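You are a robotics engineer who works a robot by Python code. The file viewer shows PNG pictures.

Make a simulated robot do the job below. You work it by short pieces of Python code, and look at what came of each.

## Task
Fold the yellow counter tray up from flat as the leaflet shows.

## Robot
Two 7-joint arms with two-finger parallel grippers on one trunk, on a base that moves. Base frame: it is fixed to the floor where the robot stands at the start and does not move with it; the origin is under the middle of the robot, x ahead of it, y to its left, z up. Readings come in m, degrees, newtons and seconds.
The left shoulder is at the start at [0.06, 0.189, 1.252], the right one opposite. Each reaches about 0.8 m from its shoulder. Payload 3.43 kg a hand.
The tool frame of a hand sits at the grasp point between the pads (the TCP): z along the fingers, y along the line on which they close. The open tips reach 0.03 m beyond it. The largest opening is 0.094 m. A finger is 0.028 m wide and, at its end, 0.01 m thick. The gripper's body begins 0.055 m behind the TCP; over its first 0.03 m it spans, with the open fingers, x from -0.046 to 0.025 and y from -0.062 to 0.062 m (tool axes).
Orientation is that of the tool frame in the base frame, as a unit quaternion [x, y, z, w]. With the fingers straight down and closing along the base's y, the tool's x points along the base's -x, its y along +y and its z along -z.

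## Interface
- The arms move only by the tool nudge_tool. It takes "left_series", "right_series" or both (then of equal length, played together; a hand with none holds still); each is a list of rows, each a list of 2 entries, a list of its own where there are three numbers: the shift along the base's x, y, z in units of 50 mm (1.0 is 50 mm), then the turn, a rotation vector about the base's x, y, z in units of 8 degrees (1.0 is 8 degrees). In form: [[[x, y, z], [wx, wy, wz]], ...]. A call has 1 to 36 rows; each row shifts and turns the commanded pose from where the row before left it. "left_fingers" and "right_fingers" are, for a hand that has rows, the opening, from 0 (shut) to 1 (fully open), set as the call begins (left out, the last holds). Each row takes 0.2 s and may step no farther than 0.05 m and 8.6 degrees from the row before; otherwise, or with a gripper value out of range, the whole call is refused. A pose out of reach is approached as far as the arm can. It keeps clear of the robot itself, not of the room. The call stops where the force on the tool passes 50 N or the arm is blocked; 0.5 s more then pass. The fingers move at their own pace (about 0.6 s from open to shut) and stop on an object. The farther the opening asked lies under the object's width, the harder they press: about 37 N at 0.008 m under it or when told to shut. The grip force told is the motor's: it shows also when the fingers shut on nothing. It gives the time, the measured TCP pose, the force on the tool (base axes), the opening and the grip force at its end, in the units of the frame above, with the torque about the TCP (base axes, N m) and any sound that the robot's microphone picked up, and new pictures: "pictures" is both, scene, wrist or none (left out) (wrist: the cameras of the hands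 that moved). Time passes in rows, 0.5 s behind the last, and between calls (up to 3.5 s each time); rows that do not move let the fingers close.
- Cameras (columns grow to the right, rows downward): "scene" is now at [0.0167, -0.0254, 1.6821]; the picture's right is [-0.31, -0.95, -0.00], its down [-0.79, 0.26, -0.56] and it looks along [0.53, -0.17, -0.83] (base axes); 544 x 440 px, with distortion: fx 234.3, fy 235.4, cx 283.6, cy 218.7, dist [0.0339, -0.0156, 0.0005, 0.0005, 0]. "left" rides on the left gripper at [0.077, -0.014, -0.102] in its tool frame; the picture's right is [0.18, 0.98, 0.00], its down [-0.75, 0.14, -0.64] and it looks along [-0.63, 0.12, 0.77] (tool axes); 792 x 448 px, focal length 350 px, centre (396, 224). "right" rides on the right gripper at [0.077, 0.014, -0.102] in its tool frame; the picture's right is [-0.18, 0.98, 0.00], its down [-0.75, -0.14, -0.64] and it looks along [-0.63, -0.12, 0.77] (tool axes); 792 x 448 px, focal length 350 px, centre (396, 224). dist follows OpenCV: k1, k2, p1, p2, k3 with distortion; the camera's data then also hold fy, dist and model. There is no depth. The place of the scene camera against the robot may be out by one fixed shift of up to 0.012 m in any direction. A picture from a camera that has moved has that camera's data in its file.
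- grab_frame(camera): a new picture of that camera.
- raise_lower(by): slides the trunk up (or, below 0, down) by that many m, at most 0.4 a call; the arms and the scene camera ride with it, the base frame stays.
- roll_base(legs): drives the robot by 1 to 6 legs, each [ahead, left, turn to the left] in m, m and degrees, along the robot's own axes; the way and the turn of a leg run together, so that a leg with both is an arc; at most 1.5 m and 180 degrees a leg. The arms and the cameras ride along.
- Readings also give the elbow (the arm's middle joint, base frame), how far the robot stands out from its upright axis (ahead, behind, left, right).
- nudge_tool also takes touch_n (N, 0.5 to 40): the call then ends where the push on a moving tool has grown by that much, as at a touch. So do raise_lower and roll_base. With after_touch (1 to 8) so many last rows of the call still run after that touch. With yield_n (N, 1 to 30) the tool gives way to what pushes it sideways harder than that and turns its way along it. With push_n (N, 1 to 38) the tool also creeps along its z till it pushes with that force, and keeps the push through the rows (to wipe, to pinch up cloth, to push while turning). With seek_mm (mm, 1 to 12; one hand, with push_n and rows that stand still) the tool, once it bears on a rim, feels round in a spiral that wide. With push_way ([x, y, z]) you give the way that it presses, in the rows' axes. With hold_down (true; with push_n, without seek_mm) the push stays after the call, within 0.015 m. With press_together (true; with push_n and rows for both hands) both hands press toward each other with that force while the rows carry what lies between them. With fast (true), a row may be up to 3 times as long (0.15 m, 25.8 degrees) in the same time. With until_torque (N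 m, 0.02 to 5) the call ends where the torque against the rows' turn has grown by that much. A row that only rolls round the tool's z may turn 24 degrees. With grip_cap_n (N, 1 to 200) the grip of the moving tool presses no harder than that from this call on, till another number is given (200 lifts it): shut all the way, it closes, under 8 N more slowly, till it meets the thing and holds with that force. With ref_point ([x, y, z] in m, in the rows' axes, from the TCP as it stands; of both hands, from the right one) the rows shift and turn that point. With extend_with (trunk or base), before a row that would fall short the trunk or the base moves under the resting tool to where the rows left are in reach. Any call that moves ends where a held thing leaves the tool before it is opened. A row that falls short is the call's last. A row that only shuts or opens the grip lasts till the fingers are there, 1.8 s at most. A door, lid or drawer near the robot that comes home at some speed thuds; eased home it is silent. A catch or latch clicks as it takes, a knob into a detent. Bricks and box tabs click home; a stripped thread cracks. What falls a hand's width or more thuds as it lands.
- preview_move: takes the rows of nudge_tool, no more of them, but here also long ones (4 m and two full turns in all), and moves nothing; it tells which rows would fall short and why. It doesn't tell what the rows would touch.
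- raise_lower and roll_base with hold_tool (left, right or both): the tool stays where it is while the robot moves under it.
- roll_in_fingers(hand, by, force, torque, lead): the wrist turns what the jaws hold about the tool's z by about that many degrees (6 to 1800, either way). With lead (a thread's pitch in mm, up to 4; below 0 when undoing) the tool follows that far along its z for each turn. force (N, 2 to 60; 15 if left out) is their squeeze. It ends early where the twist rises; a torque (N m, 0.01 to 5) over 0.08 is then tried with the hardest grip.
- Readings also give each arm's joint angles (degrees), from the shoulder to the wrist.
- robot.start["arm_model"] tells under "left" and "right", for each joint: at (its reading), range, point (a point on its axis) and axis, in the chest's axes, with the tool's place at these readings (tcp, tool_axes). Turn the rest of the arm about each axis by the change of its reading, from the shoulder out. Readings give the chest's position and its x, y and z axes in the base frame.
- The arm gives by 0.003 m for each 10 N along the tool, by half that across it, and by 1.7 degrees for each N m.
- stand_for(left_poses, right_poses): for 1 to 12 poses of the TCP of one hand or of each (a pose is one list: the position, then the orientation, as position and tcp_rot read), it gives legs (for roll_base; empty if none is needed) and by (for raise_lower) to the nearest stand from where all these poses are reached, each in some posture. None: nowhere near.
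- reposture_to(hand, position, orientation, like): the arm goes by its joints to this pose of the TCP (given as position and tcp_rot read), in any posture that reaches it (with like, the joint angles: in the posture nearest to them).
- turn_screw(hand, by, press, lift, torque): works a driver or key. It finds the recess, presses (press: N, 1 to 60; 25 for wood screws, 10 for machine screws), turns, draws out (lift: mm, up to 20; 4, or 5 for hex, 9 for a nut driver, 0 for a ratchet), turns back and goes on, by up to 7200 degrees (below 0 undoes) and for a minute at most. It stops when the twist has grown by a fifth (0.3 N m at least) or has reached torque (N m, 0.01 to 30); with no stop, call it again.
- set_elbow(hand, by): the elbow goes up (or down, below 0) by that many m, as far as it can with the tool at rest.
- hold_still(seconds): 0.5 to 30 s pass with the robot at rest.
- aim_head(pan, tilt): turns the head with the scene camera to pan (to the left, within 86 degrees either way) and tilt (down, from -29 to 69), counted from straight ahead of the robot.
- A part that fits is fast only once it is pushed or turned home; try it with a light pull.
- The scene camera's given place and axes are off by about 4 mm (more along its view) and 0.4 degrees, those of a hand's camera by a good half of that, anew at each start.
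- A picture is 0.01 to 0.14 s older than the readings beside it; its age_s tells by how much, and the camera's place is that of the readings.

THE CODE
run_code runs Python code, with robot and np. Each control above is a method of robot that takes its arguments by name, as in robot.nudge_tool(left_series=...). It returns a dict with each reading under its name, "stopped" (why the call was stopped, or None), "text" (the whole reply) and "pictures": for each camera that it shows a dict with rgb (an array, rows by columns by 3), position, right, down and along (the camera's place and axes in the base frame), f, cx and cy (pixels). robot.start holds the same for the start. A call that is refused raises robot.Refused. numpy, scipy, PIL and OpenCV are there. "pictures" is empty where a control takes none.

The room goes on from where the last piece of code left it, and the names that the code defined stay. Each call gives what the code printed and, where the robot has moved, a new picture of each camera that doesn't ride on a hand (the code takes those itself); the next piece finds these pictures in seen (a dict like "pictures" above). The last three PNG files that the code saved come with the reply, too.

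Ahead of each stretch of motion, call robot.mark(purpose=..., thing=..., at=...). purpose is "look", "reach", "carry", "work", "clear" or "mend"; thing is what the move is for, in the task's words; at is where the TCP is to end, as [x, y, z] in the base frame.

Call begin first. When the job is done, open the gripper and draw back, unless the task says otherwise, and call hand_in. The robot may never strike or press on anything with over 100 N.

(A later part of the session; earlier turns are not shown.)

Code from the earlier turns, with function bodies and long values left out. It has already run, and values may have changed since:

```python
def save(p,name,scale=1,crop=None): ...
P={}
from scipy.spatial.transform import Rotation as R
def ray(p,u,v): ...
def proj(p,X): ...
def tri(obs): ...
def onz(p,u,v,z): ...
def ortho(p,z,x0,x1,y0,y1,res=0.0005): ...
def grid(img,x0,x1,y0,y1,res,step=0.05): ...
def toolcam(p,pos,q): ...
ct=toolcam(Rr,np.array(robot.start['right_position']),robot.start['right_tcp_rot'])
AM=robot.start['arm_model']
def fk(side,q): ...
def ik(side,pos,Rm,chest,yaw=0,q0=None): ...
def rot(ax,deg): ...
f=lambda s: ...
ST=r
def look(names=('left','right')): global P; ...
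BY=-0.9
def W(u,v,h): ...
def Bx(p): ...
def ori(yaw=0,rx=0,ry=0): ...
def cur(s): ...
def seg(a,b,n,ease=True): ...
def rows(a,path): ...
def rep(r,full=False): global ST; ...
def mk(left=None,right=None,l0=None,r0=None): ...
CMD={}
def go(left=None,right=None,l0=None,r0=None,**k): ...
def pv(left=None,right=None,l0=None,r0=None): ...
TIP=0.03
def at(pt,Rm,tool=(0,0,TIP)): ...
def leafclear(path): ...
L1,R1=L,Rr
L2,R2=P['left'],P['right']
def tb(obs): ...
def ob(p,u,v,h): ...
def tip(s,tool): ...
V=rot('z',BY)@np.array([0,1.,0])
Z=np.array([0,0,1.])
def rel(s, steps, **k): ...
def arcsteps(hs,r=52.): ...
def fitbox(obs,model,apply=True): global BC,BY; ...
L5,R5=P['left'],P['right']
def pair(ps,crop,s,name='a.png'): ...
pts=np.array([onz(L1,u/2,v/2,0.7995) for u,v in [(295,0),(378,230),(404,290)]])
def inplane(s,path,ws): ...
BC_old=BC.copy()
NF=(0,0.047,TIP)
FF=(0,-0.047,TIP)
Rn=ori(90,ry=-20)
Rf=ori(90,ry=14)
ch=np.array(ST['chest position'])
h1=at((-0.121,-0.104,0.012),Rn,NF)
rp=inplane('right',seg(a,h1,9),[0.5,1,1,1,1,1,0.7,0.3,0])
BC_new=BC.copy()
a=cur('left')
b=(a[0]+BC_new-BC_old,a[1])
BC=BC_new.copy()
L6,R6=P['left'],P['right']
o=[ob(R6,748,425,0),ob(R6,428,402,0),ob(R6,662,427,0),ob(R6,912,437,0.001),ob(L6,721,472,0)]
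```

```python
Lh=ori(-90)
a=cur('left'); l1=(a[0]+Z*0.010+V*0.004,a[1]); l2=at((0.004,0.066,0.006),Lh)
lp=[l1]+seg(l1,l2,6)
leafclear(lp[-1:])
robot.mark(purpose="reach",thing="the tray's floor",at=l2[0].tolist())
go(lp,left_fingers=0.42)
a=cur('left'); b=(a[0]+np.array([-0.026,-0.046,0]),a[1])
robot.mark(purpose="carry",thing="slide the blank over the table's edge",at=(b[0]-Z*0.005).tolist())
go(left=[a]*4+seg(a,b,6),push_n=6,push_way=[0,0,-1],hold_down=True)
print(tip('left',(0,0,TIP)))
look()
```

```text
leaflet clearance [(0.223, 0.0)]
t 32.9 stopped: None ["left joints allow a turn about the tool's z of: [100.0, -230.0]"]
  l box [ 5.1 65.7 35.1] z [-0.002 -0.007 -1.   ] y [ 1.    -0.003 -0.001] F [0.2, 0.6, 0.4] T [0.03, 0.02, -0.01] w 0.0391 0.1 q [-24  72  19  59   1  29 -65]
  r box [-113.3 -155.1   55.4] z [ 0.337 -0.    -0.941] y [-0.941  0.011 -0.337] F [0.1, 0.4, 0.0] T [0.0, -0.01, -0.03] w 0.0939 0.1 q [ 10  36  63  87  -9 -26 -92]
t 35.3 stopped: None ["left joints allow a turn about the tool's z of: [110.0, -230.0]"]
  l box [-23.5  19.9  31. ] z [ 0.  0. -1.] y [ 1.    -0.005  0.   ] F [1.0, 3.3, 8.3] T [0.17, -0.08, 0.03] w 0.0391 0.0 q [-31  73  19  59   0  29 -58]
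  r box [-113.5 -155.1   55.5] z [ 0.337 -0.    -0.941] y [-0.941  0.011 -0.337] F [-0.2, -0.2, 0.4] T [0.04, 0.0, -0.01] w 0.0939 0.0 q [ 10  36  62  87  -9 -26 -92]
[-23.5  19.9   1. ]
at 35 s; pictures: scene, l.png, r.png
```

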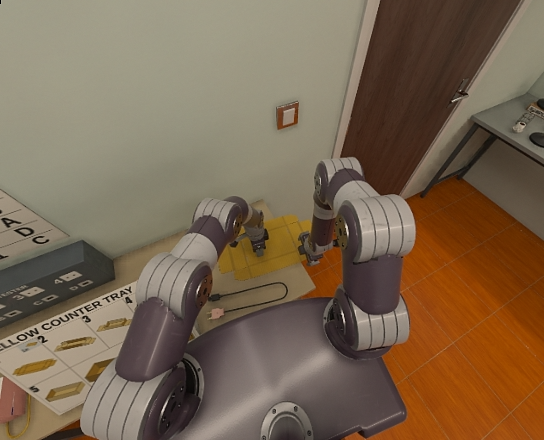

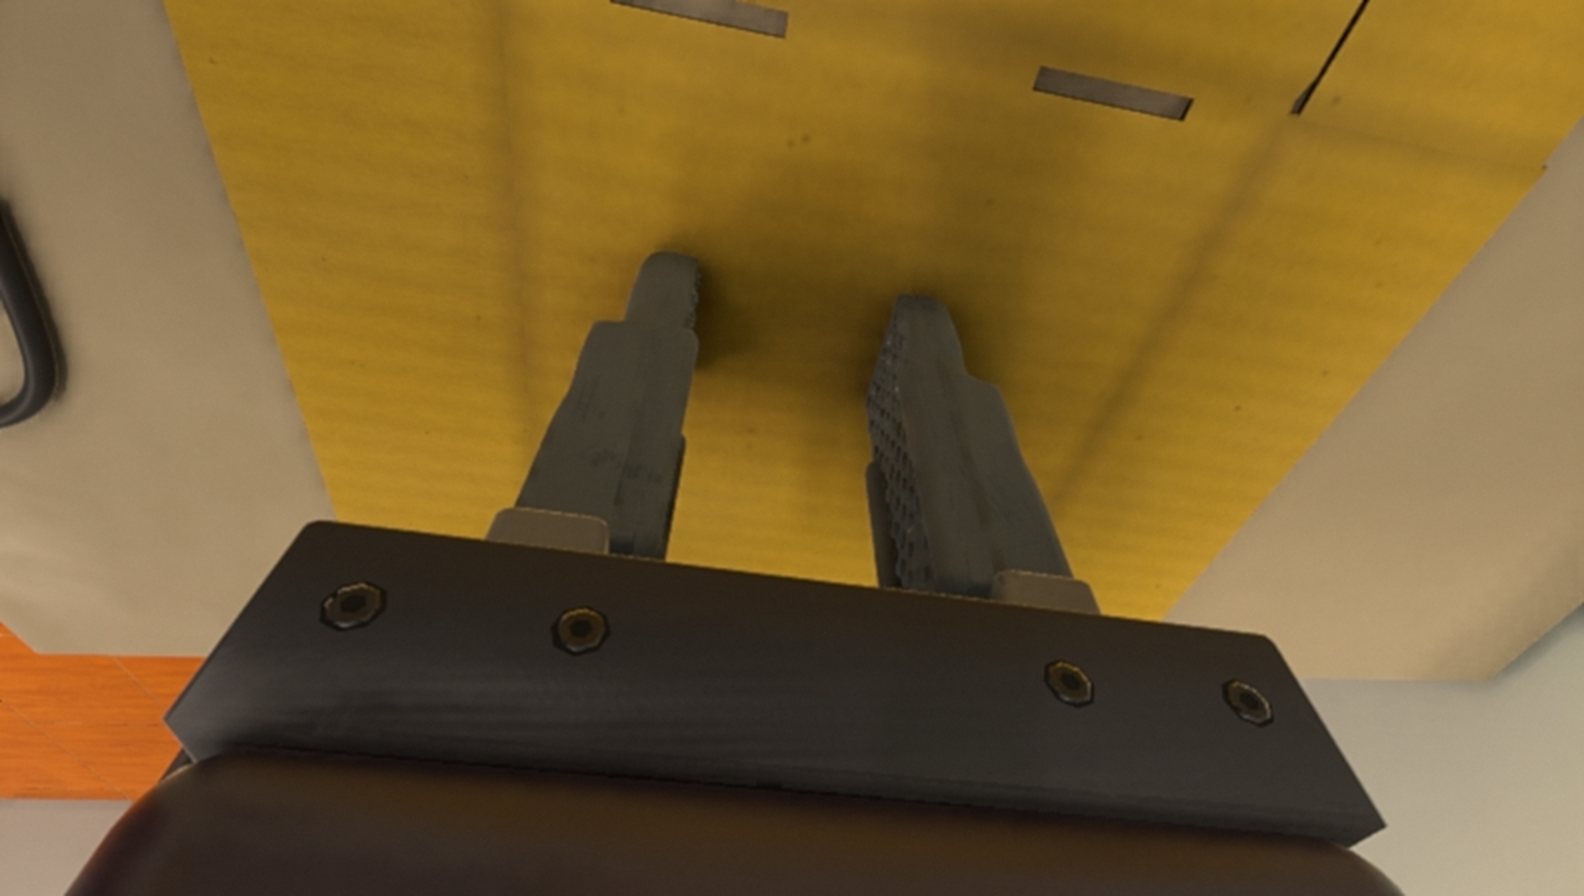

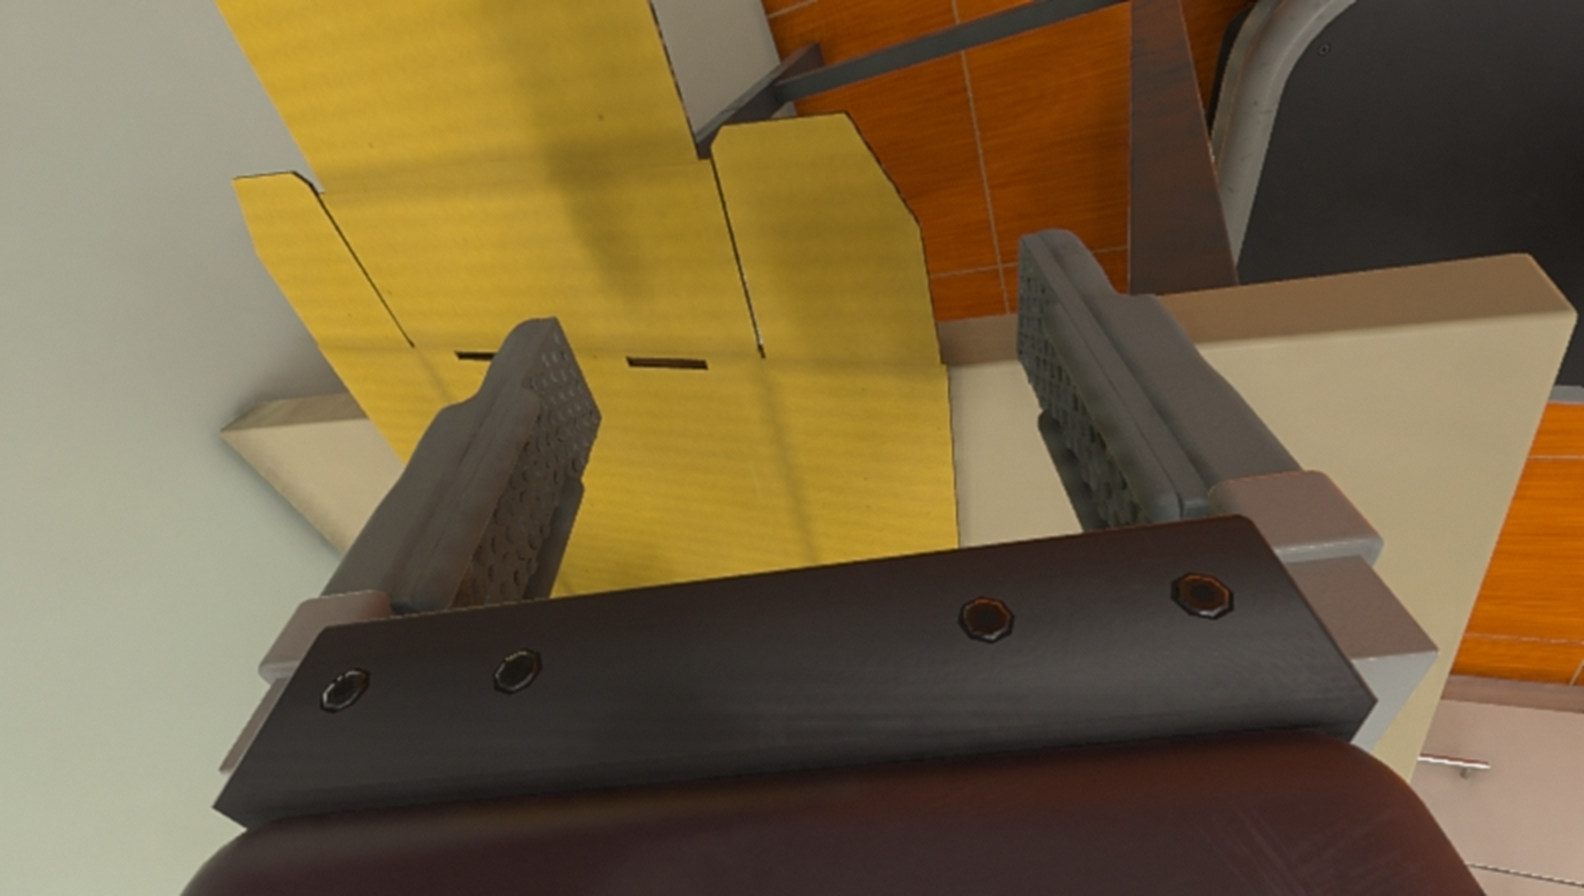

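```python
L7,R7=P['left'],P['right']
o=[ob(R7,762,356,0),ob(R7,413,346,0),ob(R7,667,363,0),ob(R7,945,364,0.001),ob(L7,1113,94,0),ob(L7,1296,112,0)]
print(o)
fitbox(o,[(-67,-103.5),(67,-103.5),(-35.7,-101.7),(-118,-104.5),(35.7,101.7),(67,103.5)])
print('L edges',ob(L7,164,0,0.001),ob(L7,335,520,0.001),ob(L7,1543,170,0.001),ob(L7,1162,622,0.001))
print('R edge',ob(R7,945,364,0.001),ob(R7,959,545,0.001),ob(R7,940,360,0.001),ob(R7,920,222,0.001))
print('table edge',ob(R7,950,365,-0.0015),ob(R7,1200,345,-0.0015),ob(R7,365,419,-0.0015))
print('holder',tip('left',(0,0,TIP)),'worker',tip('right',NF))
```

```text
[array([ -78.2, -129.5,    0. ]), array([  58.4, -129.1,    0. ]), array([ -45.7, -125.9,    0. ]), array([-129.4, -129.5,    1. ]), array([23.1, 78. ,  0. ]), array([56.4, 81.1,  0. ])]
box [ 0.6068 -0.3273  1.8355] res [ 0.9  1.1 -1.7  1.6 -0.3 -0.5  1.2 -0.2  0.9 -0.5 -1.  -1.6]
L edges [-122.9   88.9    1. ] [-124.7  -33.2    1. ] [118.8 104.    1. ] [119.4 -36.5   1. ]
R edge [-119.2 -104.3    1. ] [-119.3  -35.8    1. ] [-118.  -105.5    1. ] [-116.1 -141.9    1. ]
table edge [-119.9 -102.3   -1.5] [-174.8 -109.4   -1.5] [127.8 -66.4  -1.5]
holder [-12.2  44.4   1. ] worker [-137.5 -129.3   11.4]
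at 35 s; pictures: none, as the robot has not moved
```

```python
robot.mark(purpose="work",thing="hold the tray's floor down",at=cur('left')[0].tolist())
go(left=[cur('left')]*3,push_n=18,push_way=[0,0,-1],hold_down=True)
def side_pose(sg,th,al,s,v,pre=0.):
    # sg=-1 near, +1 far; th wall angle, al pad ramp angle, s contact distance from the tip (mm)
    t,a=np.radians(th),np.radians(al)
    e=np.array([66.3+52*np.cos(t)+1.5*np.sin(t)-pre,52*np.sin(t)-1.5*np.cos(t)])
    p=e+s*np.array([-np.sin(a),-np.cos(a)])
    return at((sg*p[0]/1000,v,p[1]/1000),ori(90,ry=sg*al),NF if sg<0 else FF)
a=cur('right'); v=-0.1225
p1=at((-0.127,v,-0.003),ori(90,ry=-27),NF); p2=side_pose(-1,0,32,20,v,-2)
rp=seg(a,p1,2,False)+seg(p1,p2,3,False)+[side_pose(-1,th,al,20,v,1) for th,al in [(4,32),(12,32),(22,30),(33,27),(45,23)]]
robot.mark(purpose="work",thing="fold the near side wall up",at=rp[-1][0].tolist())
go(right=rp)
print(tip('right',NF))
look()
```

```text
t 36.1 stopped: None ["left joints allow a turn about the tool's z of: [110.0, -230.0]"]
  l box [-12.2  44.4  30.8] z [-0.003 -0.003 -1.   ] y [ 1.    -0.012 -0.003] F [-1.7, 5.0, 19.7] T [0.2, -0.02, -0.02] w 0.0391 0.1 q [-31  74  19  58   0  29 -59]
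  r box [-103.9 -129.6   55.7] z [ 0.339 -0.004 -0.941] y [-0.941  0.016 -0.339] F [-0.5, -0.6, -0.7] T [0.0, 0.0, -0.02] w 0.0939 0.0 q [ 10  36  62  87  -9 -25 -92]
t 38.7 stopped: None ["right joints allow a turn about the tool's z of: [260.0, -80.0]"]
  l box [-10.7  43.3  29.8] z [-0.    -0.006 -1.   ] y [ 1.    -0.004 -0.   ] F [-0.5, 3.6, 18.5] T [0.19, 0.02, 0.31] w 0.0391 0.0 q [-31  74  19  58   0  29 -58]
  r box [ -65.6 -124.    61.7] z [ 0.387  0.002 -0.922] y [-0.922 -0.006 -0.387] F [-4.3, -1.1, -0.8] T [-0.04, 0.13, 0.11] w 0.0939 0.2 q [  7  37  60  84  -9 -23 -91]
[ -97.3 -124.3   15.9]
at 39 s; pictures: scene, l.png, r.png
```

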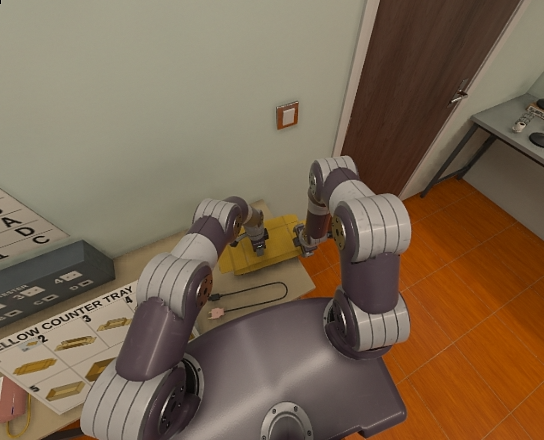

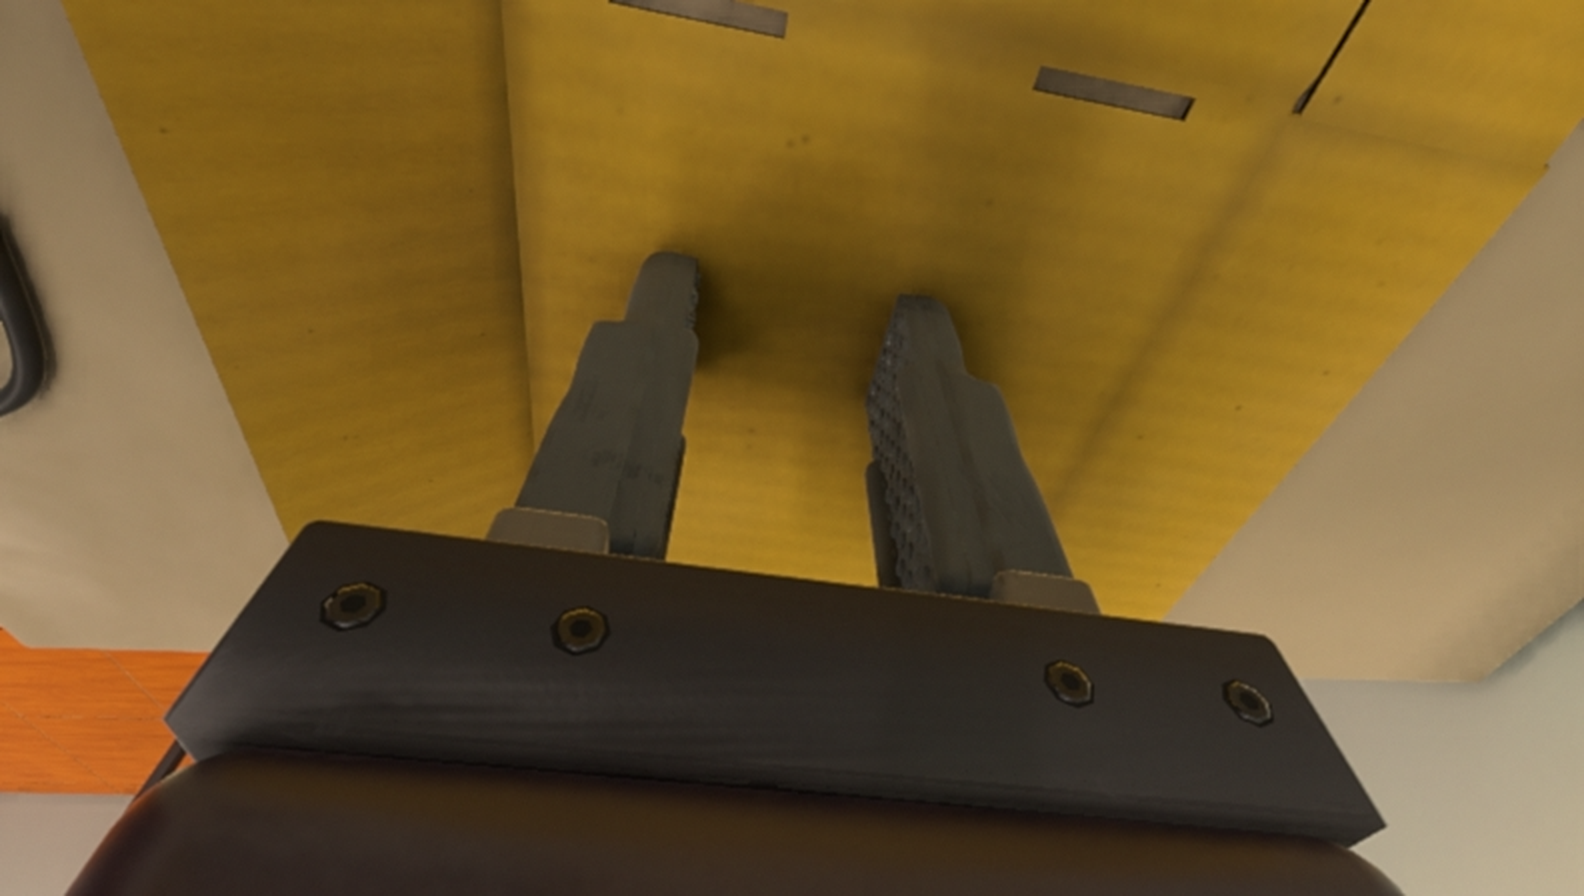

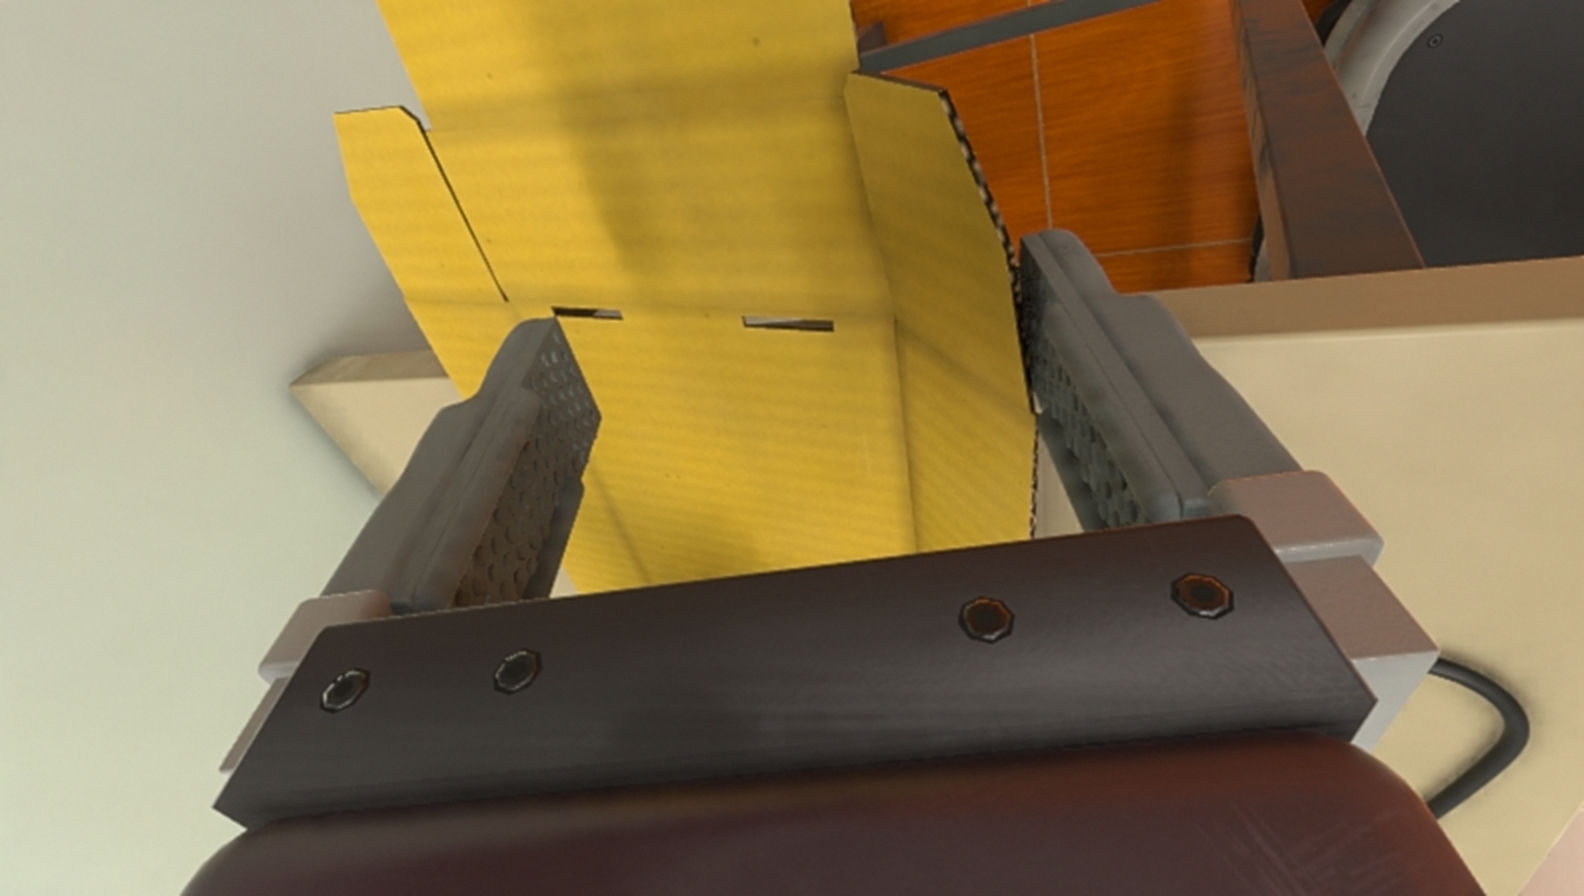

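```python
robot.mark(purpose="work",thing="hold the tray's floor down",at=cur('left')[0].tolist())
go(left=[cur('left')]*2,push_n=27,push_way=[0,0,-1],hold_down=True)
def side_over(sg,th,rad,v,al=0):
    t=np.radians(th); p=np.array([66.3+rad*np.cos(t)+1.5*np.sin(t),rad*np.sin(t)-1.5*np.cos(t)])
    return at((sg*p[0]/1000,v,p[1]/1000),ori(90,ry=sg*al),NF if sg<0 else FF)
rp=[side_pose(-1,58,19,19,-0.122),side_pose(-1,72,15,17,-0.121),side_over(-1,85,37,-0.116,12),side_over(-1,97,39,-0.106,12),side_over(-1,107,41,-0.097,12),side_over(-1,113,42,-0.093,12)]
robot.mark(purpose="work",thing="fold the near side wall up",at=rp[-1][0].tolist())
go(right=rp+rp[-1:]*2,r0=CMD['right'])
print(tip('right',NF))
look()
```

```text
t 39.3 stopped: None ["left joints allow a turn about the tool's z of: [110.0, -230.0]"]
  l box [-10.7  43.3  29.7] z [-0.    -0.006 -1.   ] y [ 1.    -0.004 -0.   ] F [-1.1, 3.3, 28.0] T [0.23, 0.09, 0.27] w 0.0391 0.2 q [-30  74  19  58   1  29 -58]
  r box [ -65.6 -124.1   61.9] z [ 0.389  0.002 -0.921] y [-0.921 -0.008 -0.389] F [-2.7, -2.3, -1.1] T [-0.02, 0.0, 0.09] w 0.0939 0.0 q [  7  37  60  83  -9 -24 -91]
t 41.0 stopped: None ["right joints allow a turn about the tool's z of: [160.0, -160.0]"]
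  l box [-10.6  43.4  29.7] z [-0.    -0.006 -1.   ] y [ 1.    -0.004 -0.   ] F [-2.1, 2.4, 26.5] T [0.18, 0.06, 0.22] w 0.0392 0.1 q [-31  74  19  58   1  29 -58]
  r box [-12.6 -92.1  79.7] z [ 0.207 -0.004 -0.978] y [-0.978 -0.008 -0.207] F [-2.3, -1.6, 1.2] T [-0.07, 0.09, 0.0] w 0.0939 0.1 q [  0  48  36  84 -21   0 -72]
[-52.3 -92.6  40.6]
at 41 s; pictures: scene, l.png, r.png
```

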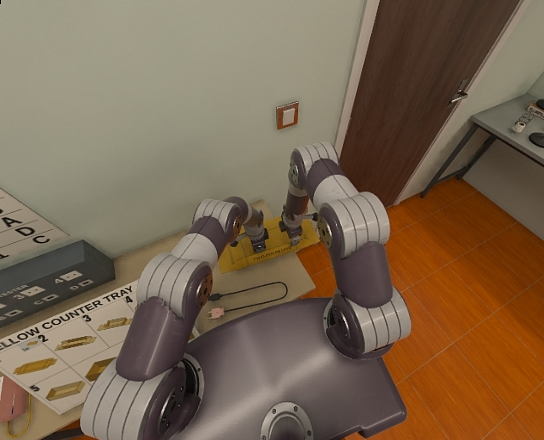

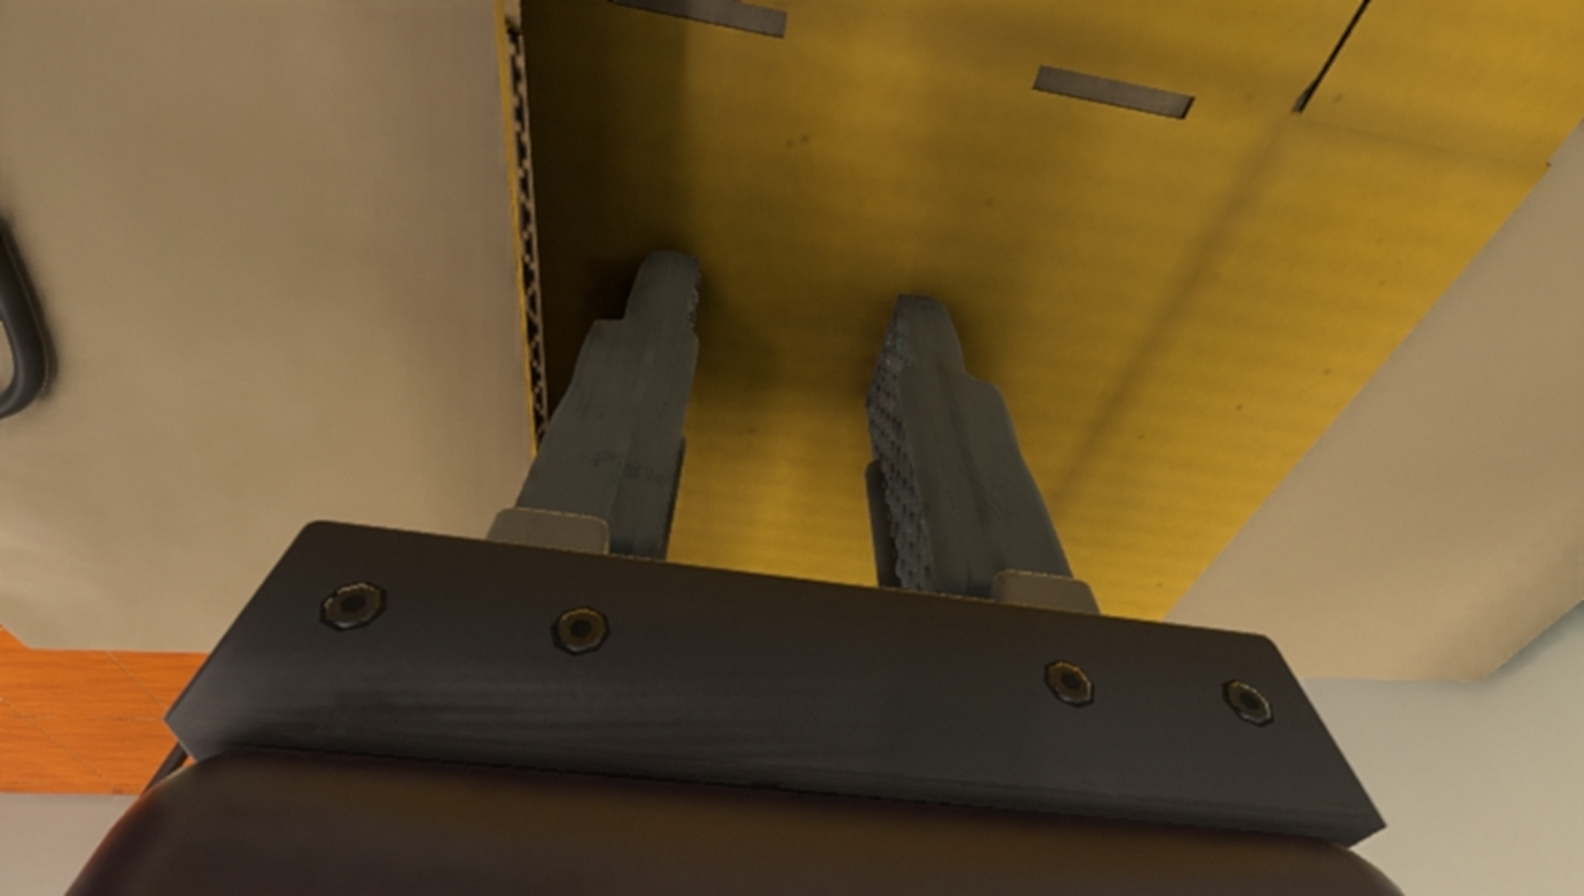

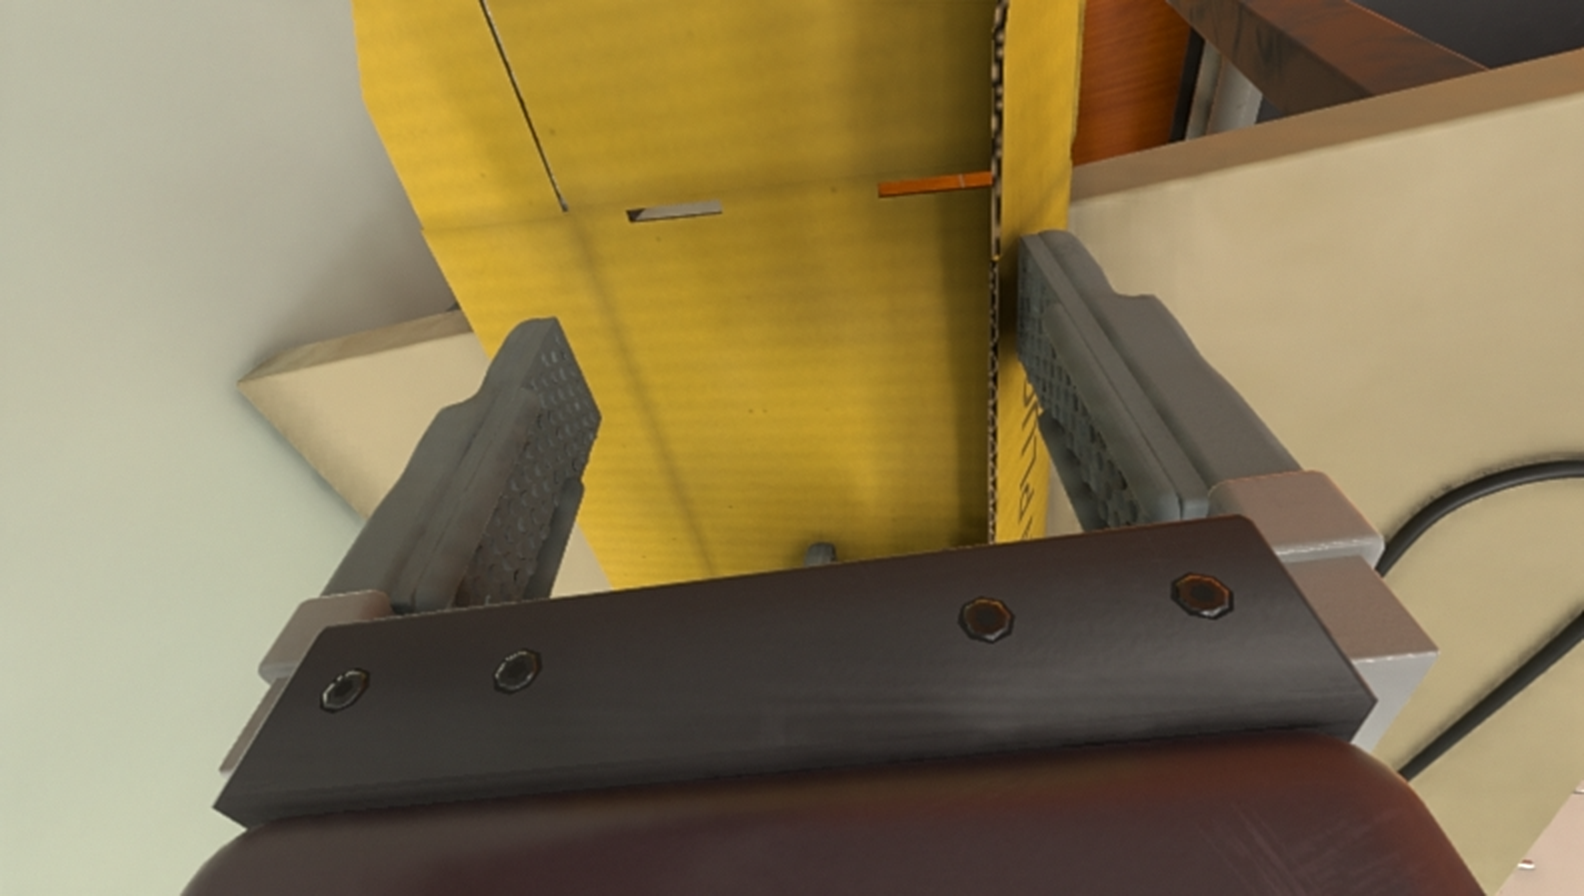

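```python
def wall_angle(p,u,v,sg,rad=0.052):
    o,d=ray(p,u/2,v/2); o=Bx(o); d=rot('z',BY).T@d
    o2=np.array([sg*o[0]-0.0663,o[2]]); d2=np.array([sg*d[0],d[2]])
    ts=np.roots([d2@d2,2*o2@d2,o2@o2-rad**2]); out=[]
    for t in sorted(ts.real):
        q=o2+t*d2; out.append((round(np.degrees(np.arctan2(q[1],q[0])),1),round((o[1]+t*d[1])*1000,1)))
    return [tuple(map(float,x)) for x in out]
print(wall_angle(P['right'],993,260,-1),wall_angle(P['left'],525,200,-1))
Rm=ori(90,ry=-10)
rp=[at((-0.062,-0.093,0.044),Rm,NF),at((-0.070,-0.093,0.052),Rm,NF),at((-0.068,-0.093,0.063),Rm,NF)]
robot.mark(purpose="clear",thing="near side wall",at=rp[-1][0].tolist())
go(right=rp,r0=CMD['right'])
look()
```

```text
[(110.8, -106.1), (-110.1, -58.0)] [(107.4, 85.9), (-72.8, 42.1)]
t 42.1 stopped: None ["right joints allow a turn about the tool's z of: [180.0, -160.0]"]
  l box [-10.5  43.4  29.7] z [-0.    -0.006 -1.   ] y [ 1.    -0.004 -0.   ] F [-3.1, 2.4, 27.1] T [0.21, 0.06, 0.2] w 0.0392 0.0 q [-31  74  19  58   1  29 -58]
  r box [-26.4 -92.6 101.2] z [ 0.179 -0.004 -0.984] y [-0.984 -0.008 -0.179] F [-0.3, -0.1, -0.8] T [-0.05, 0.01, 0.01] w 0.0939 0.1 q [  0  47  30  94 -22   0 -71]
at 42 s; pictures: scene, l.png, r.png
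```

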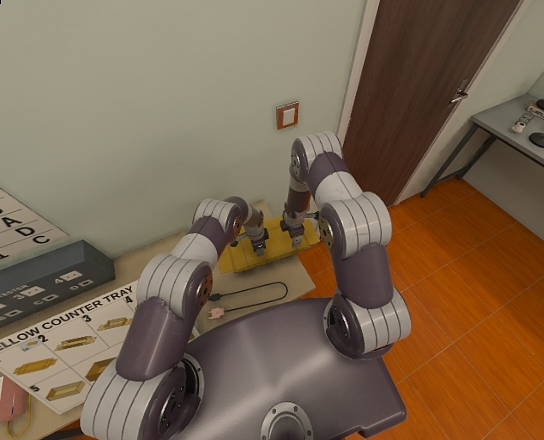

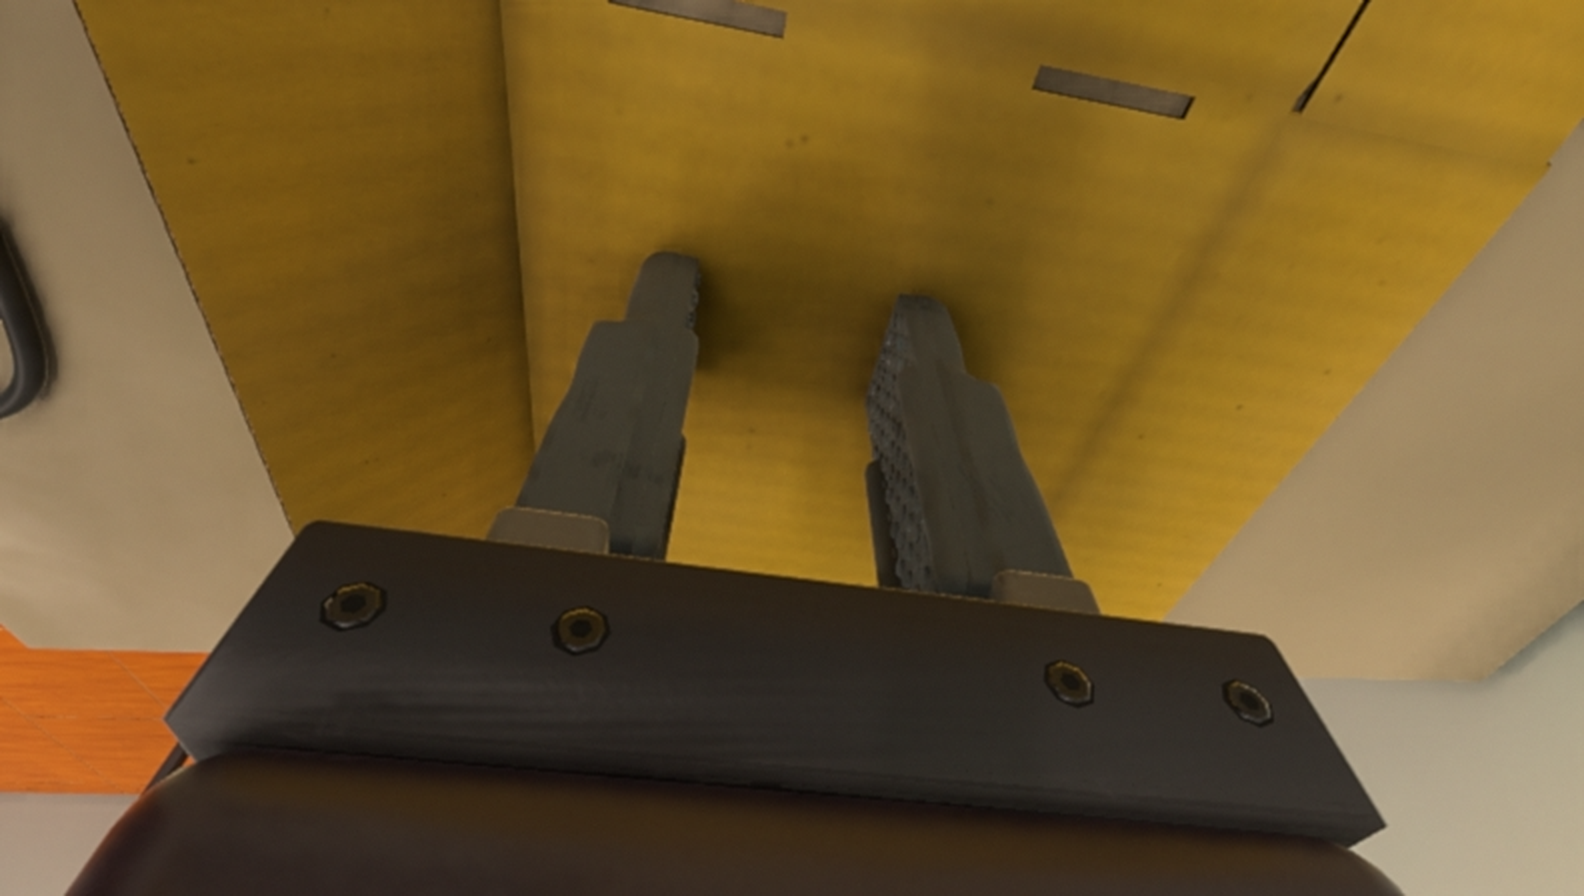

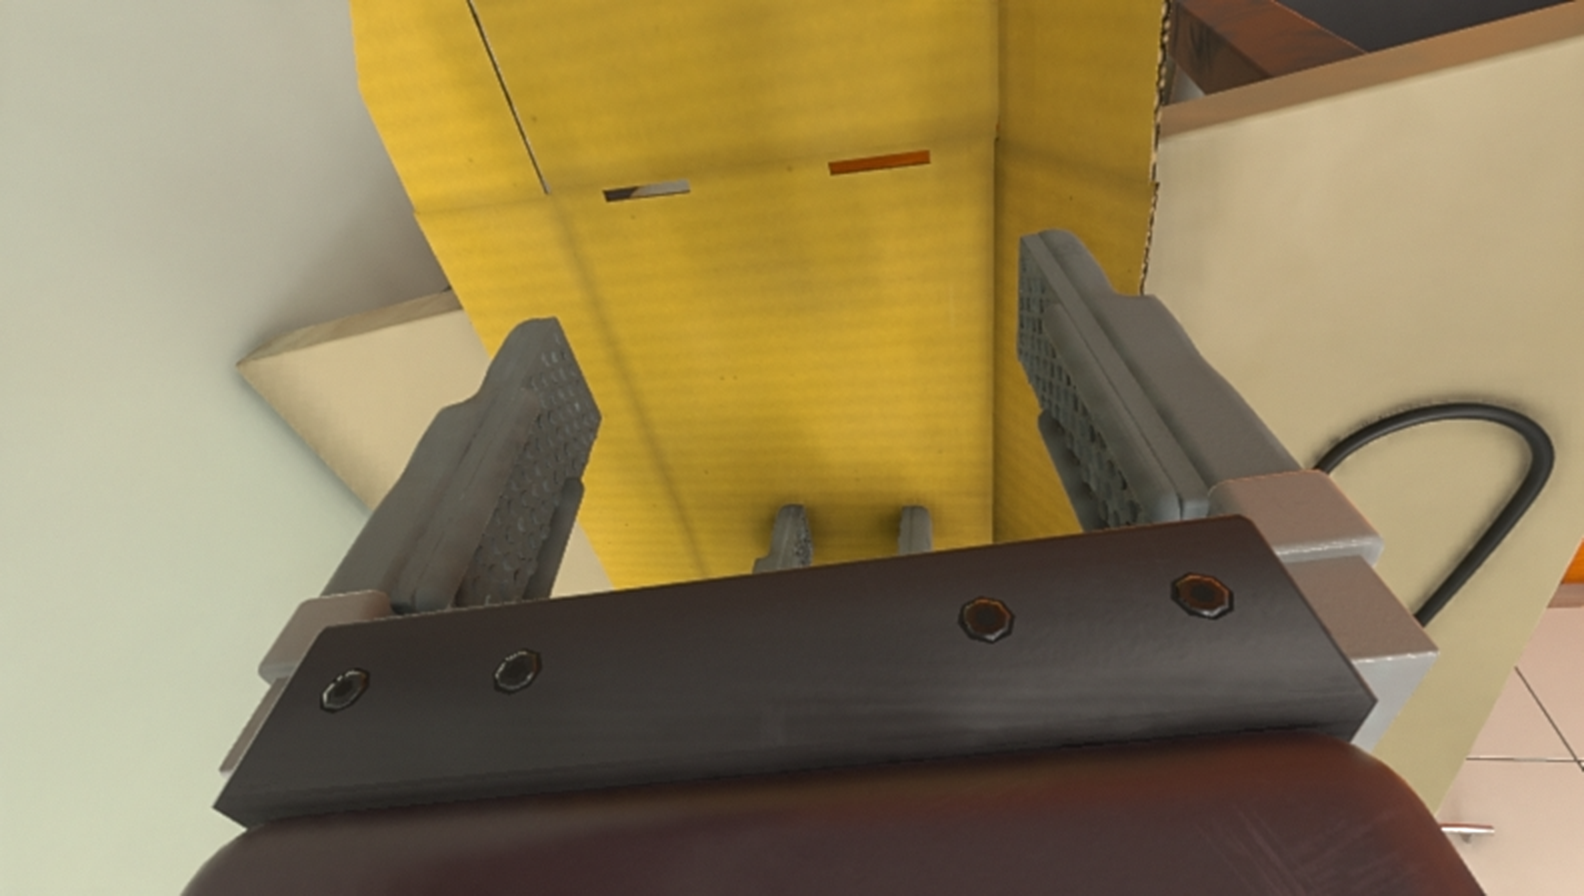

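```python
print(wall_angle(P['right'],1155,183,-1),wall_angle(P['left'],157,200,-1))
R8=P['right'];L8=P['left']
o=[ob(R8,998,137,0),ob(R8,548,193,0),ob(R8,880,162,0),ob(R8,646,191,0),ob(L8,1114,92,0),ob(L8,1298,110,0)]
fitbox(o,[(-67,-103.5),(67,-103.5),(-35.7,-101.7),(35.7,-101.7),(35.7,101.7),(67,103.5)])
print(wall_angle(P['right'],1155,183,-1),wall_angle(P['left'],157,200,-1))
```

```text
[(56.9, -106.2), (-30.0, -78.2)] [(39.9, 69.7), (39.9, 69.7)]
box [ 0.6082 -0.3281  2.1668] res [ 0.1  0.6 -0.6  1.3  0.1 -0.2  0.5 -0.   0.9 -0.3 -1.  -1.4]
[(53.7, -104.1), (-27.1, -77.6)] [(40.0, 71.5), (40.0, 71.5)]
at 42 s; pictures: none, as the robot has not moved
```

```python
a=cur('left'); b=(a[0]+np.array([-0.058,-0.004,0]),a[1])
robot.mark(purpose="carry",thing="slide the blank nearer",at=b[0].tolist())
go(left=[a]*2+seg(a,b,6),push_n=6,push_way=[0,0,-1],hold_down=True)
look()
```

```text
t 44.1 stopped: None ["left joints allow a turn about the tool's z of: [110.0, -220.0]"]
  l box [-70.2  43.7  30.3] z [-0.    -0.006 -1.   ] y [ 1.    -0.018 -0.   ] F [2.2, 0.9, 6.0] T [0.13, -0.09, 0.02] w 0.0392 0.5 q [-35  65  26  70   1  19 -54]
  r box [-28.  -93.1 100.4] z [ 0.177 -0.003 -0.984] y [-0.984 -0.002 -0.177] F [-0.9, -0.2, -0.1] T [0.01, -0.03, 0.0] w 0.0939 0.0 q [  0  47  30  94 -22  -1 -71]
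at 44 s; pictures: scene, l.png, r.png
```

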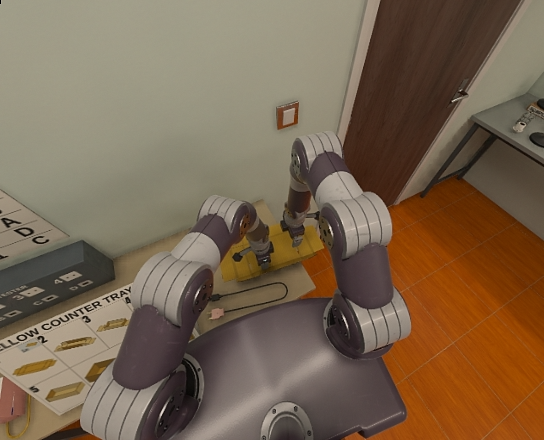

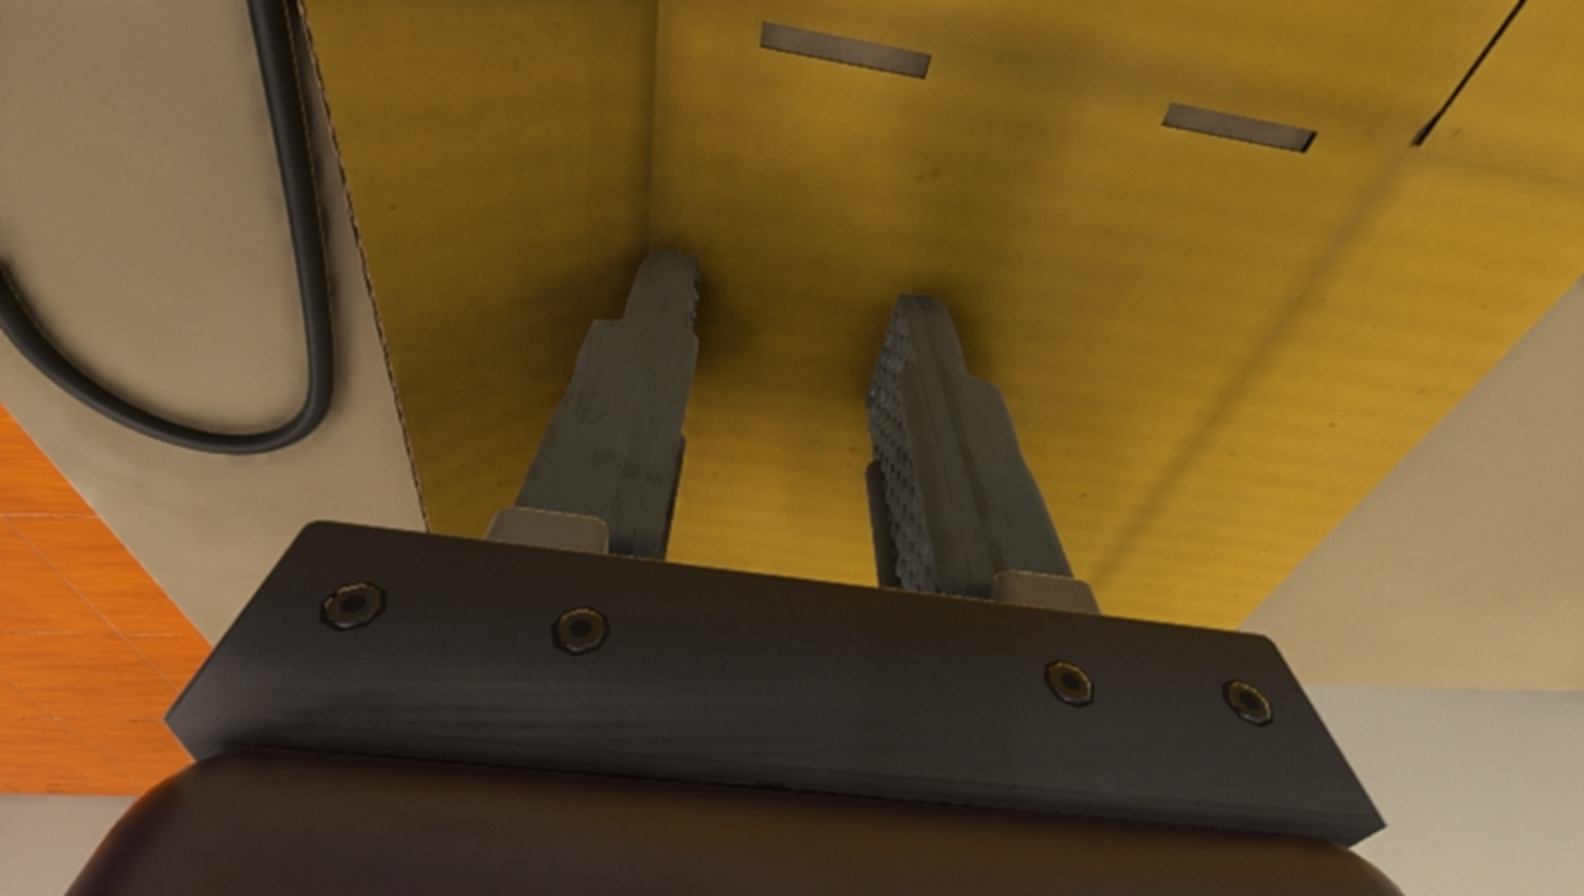

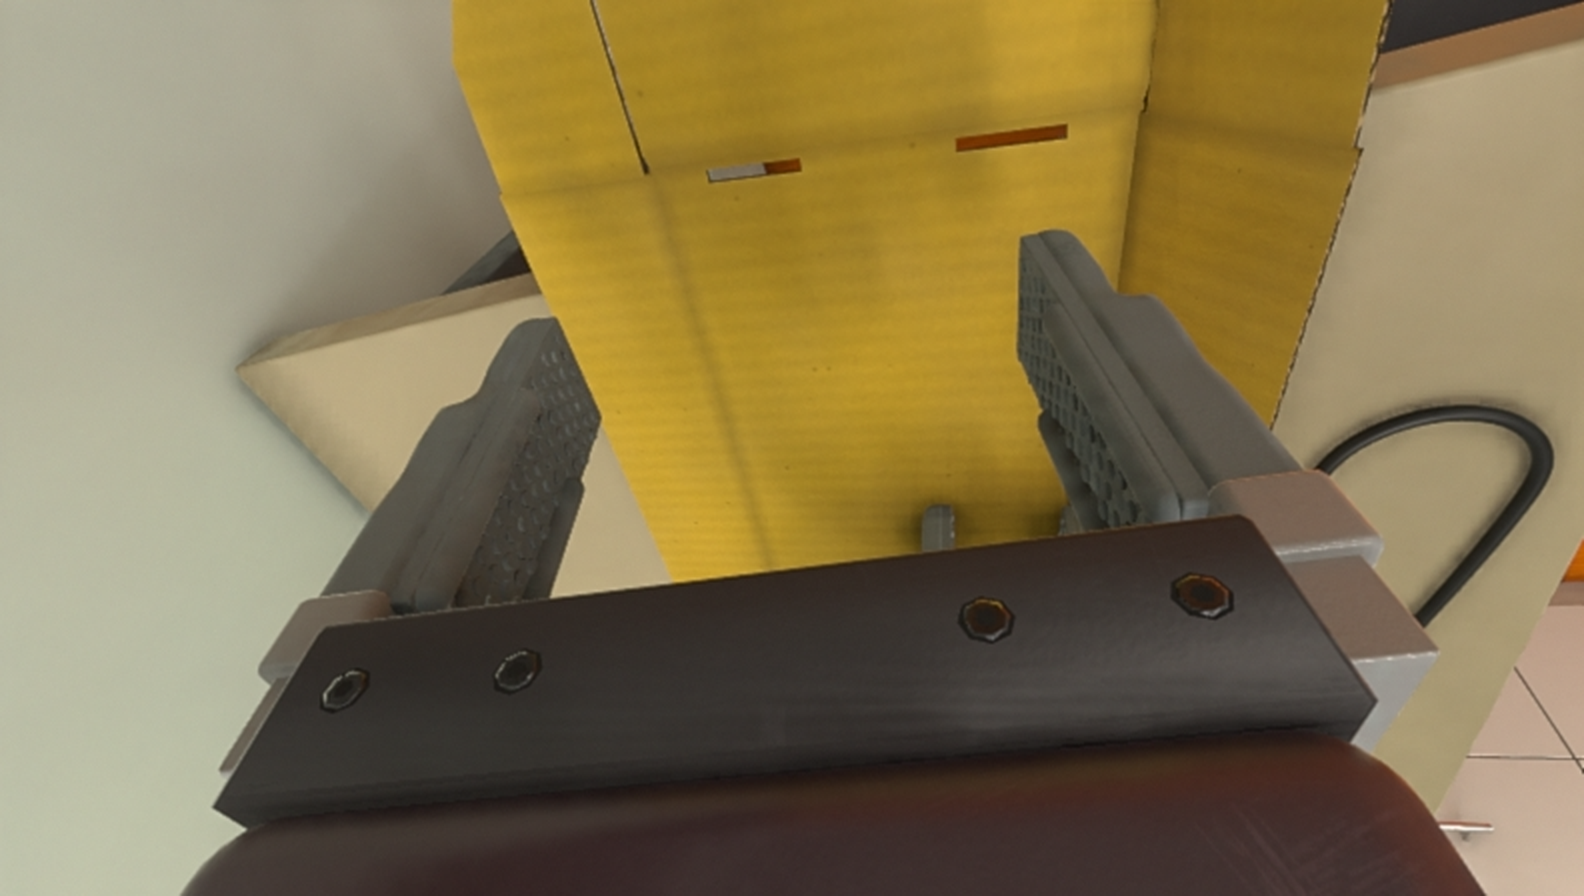

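```python
R8=P['right'];L8=P['left']
o=[ob(R8,1145,110,0),ob(R8,647,173,0),ob(R8,1012,138,0),ob(R8,754,171,0),ob(L8,1240,128,0),ob(L8,1417,145,0),ob(L8,845,50,0)]
fitbox(o,[(-67,-103.5),(67,-103.5),(-35.7,-101.7),(35.7,-101.7),(35.7,101.7),(67,103.5),(-35.7,101.7)])
print(wall_angle(R8,1359,150,-1))
print('far edge',ob(R8,500,195,0),ob(R8,675,582,0),'table edge',ob(R8,541,294,-0.0015),ob(R8,400,329,-0.0015))
print('holder',tip('left',(0,0,TIP)))
a=cur('right'); v=-0.092
p0=at((0.122,v,0.022),ori(90,ry=13),FF); p1=at((0.125,v,-0.003),ori(90,ry=16),FF); p2=side_pose(1,0,16,19,v,-1)
rp=seg(a,p0,6)+[p1,p2]+[side_pose(1,th,al,19,v,1.5) for th,al in [(2,16),(10,17),(21,18),(33,18),(46,18)]]
q=[0,60,20,70,0,20,-90]
for ps in rp[4::2]:
    q,e,_=ik('right',*ps,np.array(ST['chest position']),q0=q); print(q.round(0),round(e,1))
pv(right=rp)
```

```text
box [ 0.5739 -0.3324  1.977 ] res [ 0.   1.3 -0.5  2.1 -0.   0.5  0.7  0.6  0.2 -1.2 -1.8 -2.1  1.4 -1.2]
[(53.6, -105.2), (-3.3, -87.6)]
far edge [ 118.1 -104.9    0. ] [118.   86.6   0. ] table edge [120.6 -69.5  -1.5] [186.  -60.3  -1.5]
holder [-36.   46.5   0.3]
[  0.  74.  13.  58.  -1.  46. -92.] 0.0
[  0.  95. -12.  58.  -1.  53. -92.] 9.0
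[  0.  97. -12.  57.  -1.  53. -92.] 4.0
[  0.  93. -12.  62.  -1.  53. -92.] 8.0
[  0.  89. -12.  67.  -1.  53. -92.] 3.0
right hand would fall short: row 7 (row 7: joint 6 at its end (1 is at the shoulder); short by 0.012 m and 2.0 degrees; another posture of the arm reaches the last pose; with extend_with the robot looks for a place from which the rows are in reach)
at 44 s; pictures: scene
```

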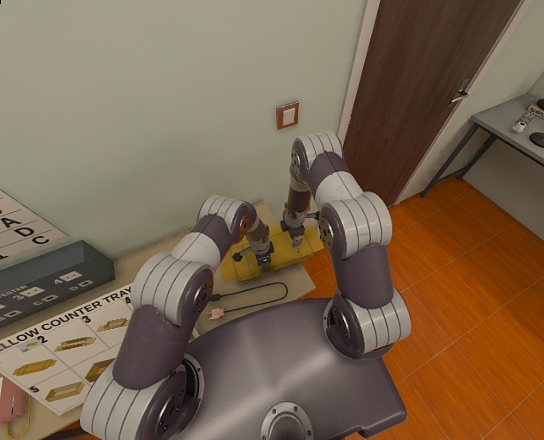

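```python
p0=at((0.121,v,0.018),ori(90,ry=9),FF); p1=at((0.1225,v,-0.004),ori(90,ry=11),FF); p2=side_pose(1,0,12.5,15,v,-1)
rp=seg(a,p0,6)+[p1,p2]+[side_pose(1,th,al,15,v,2.5) for th,al in [(1,13),(9,13),(20,14),(33,15),(46,16)]]
pv(right=rp)
```

```text
every row is in reach
at 44 s; pictures: scene
```

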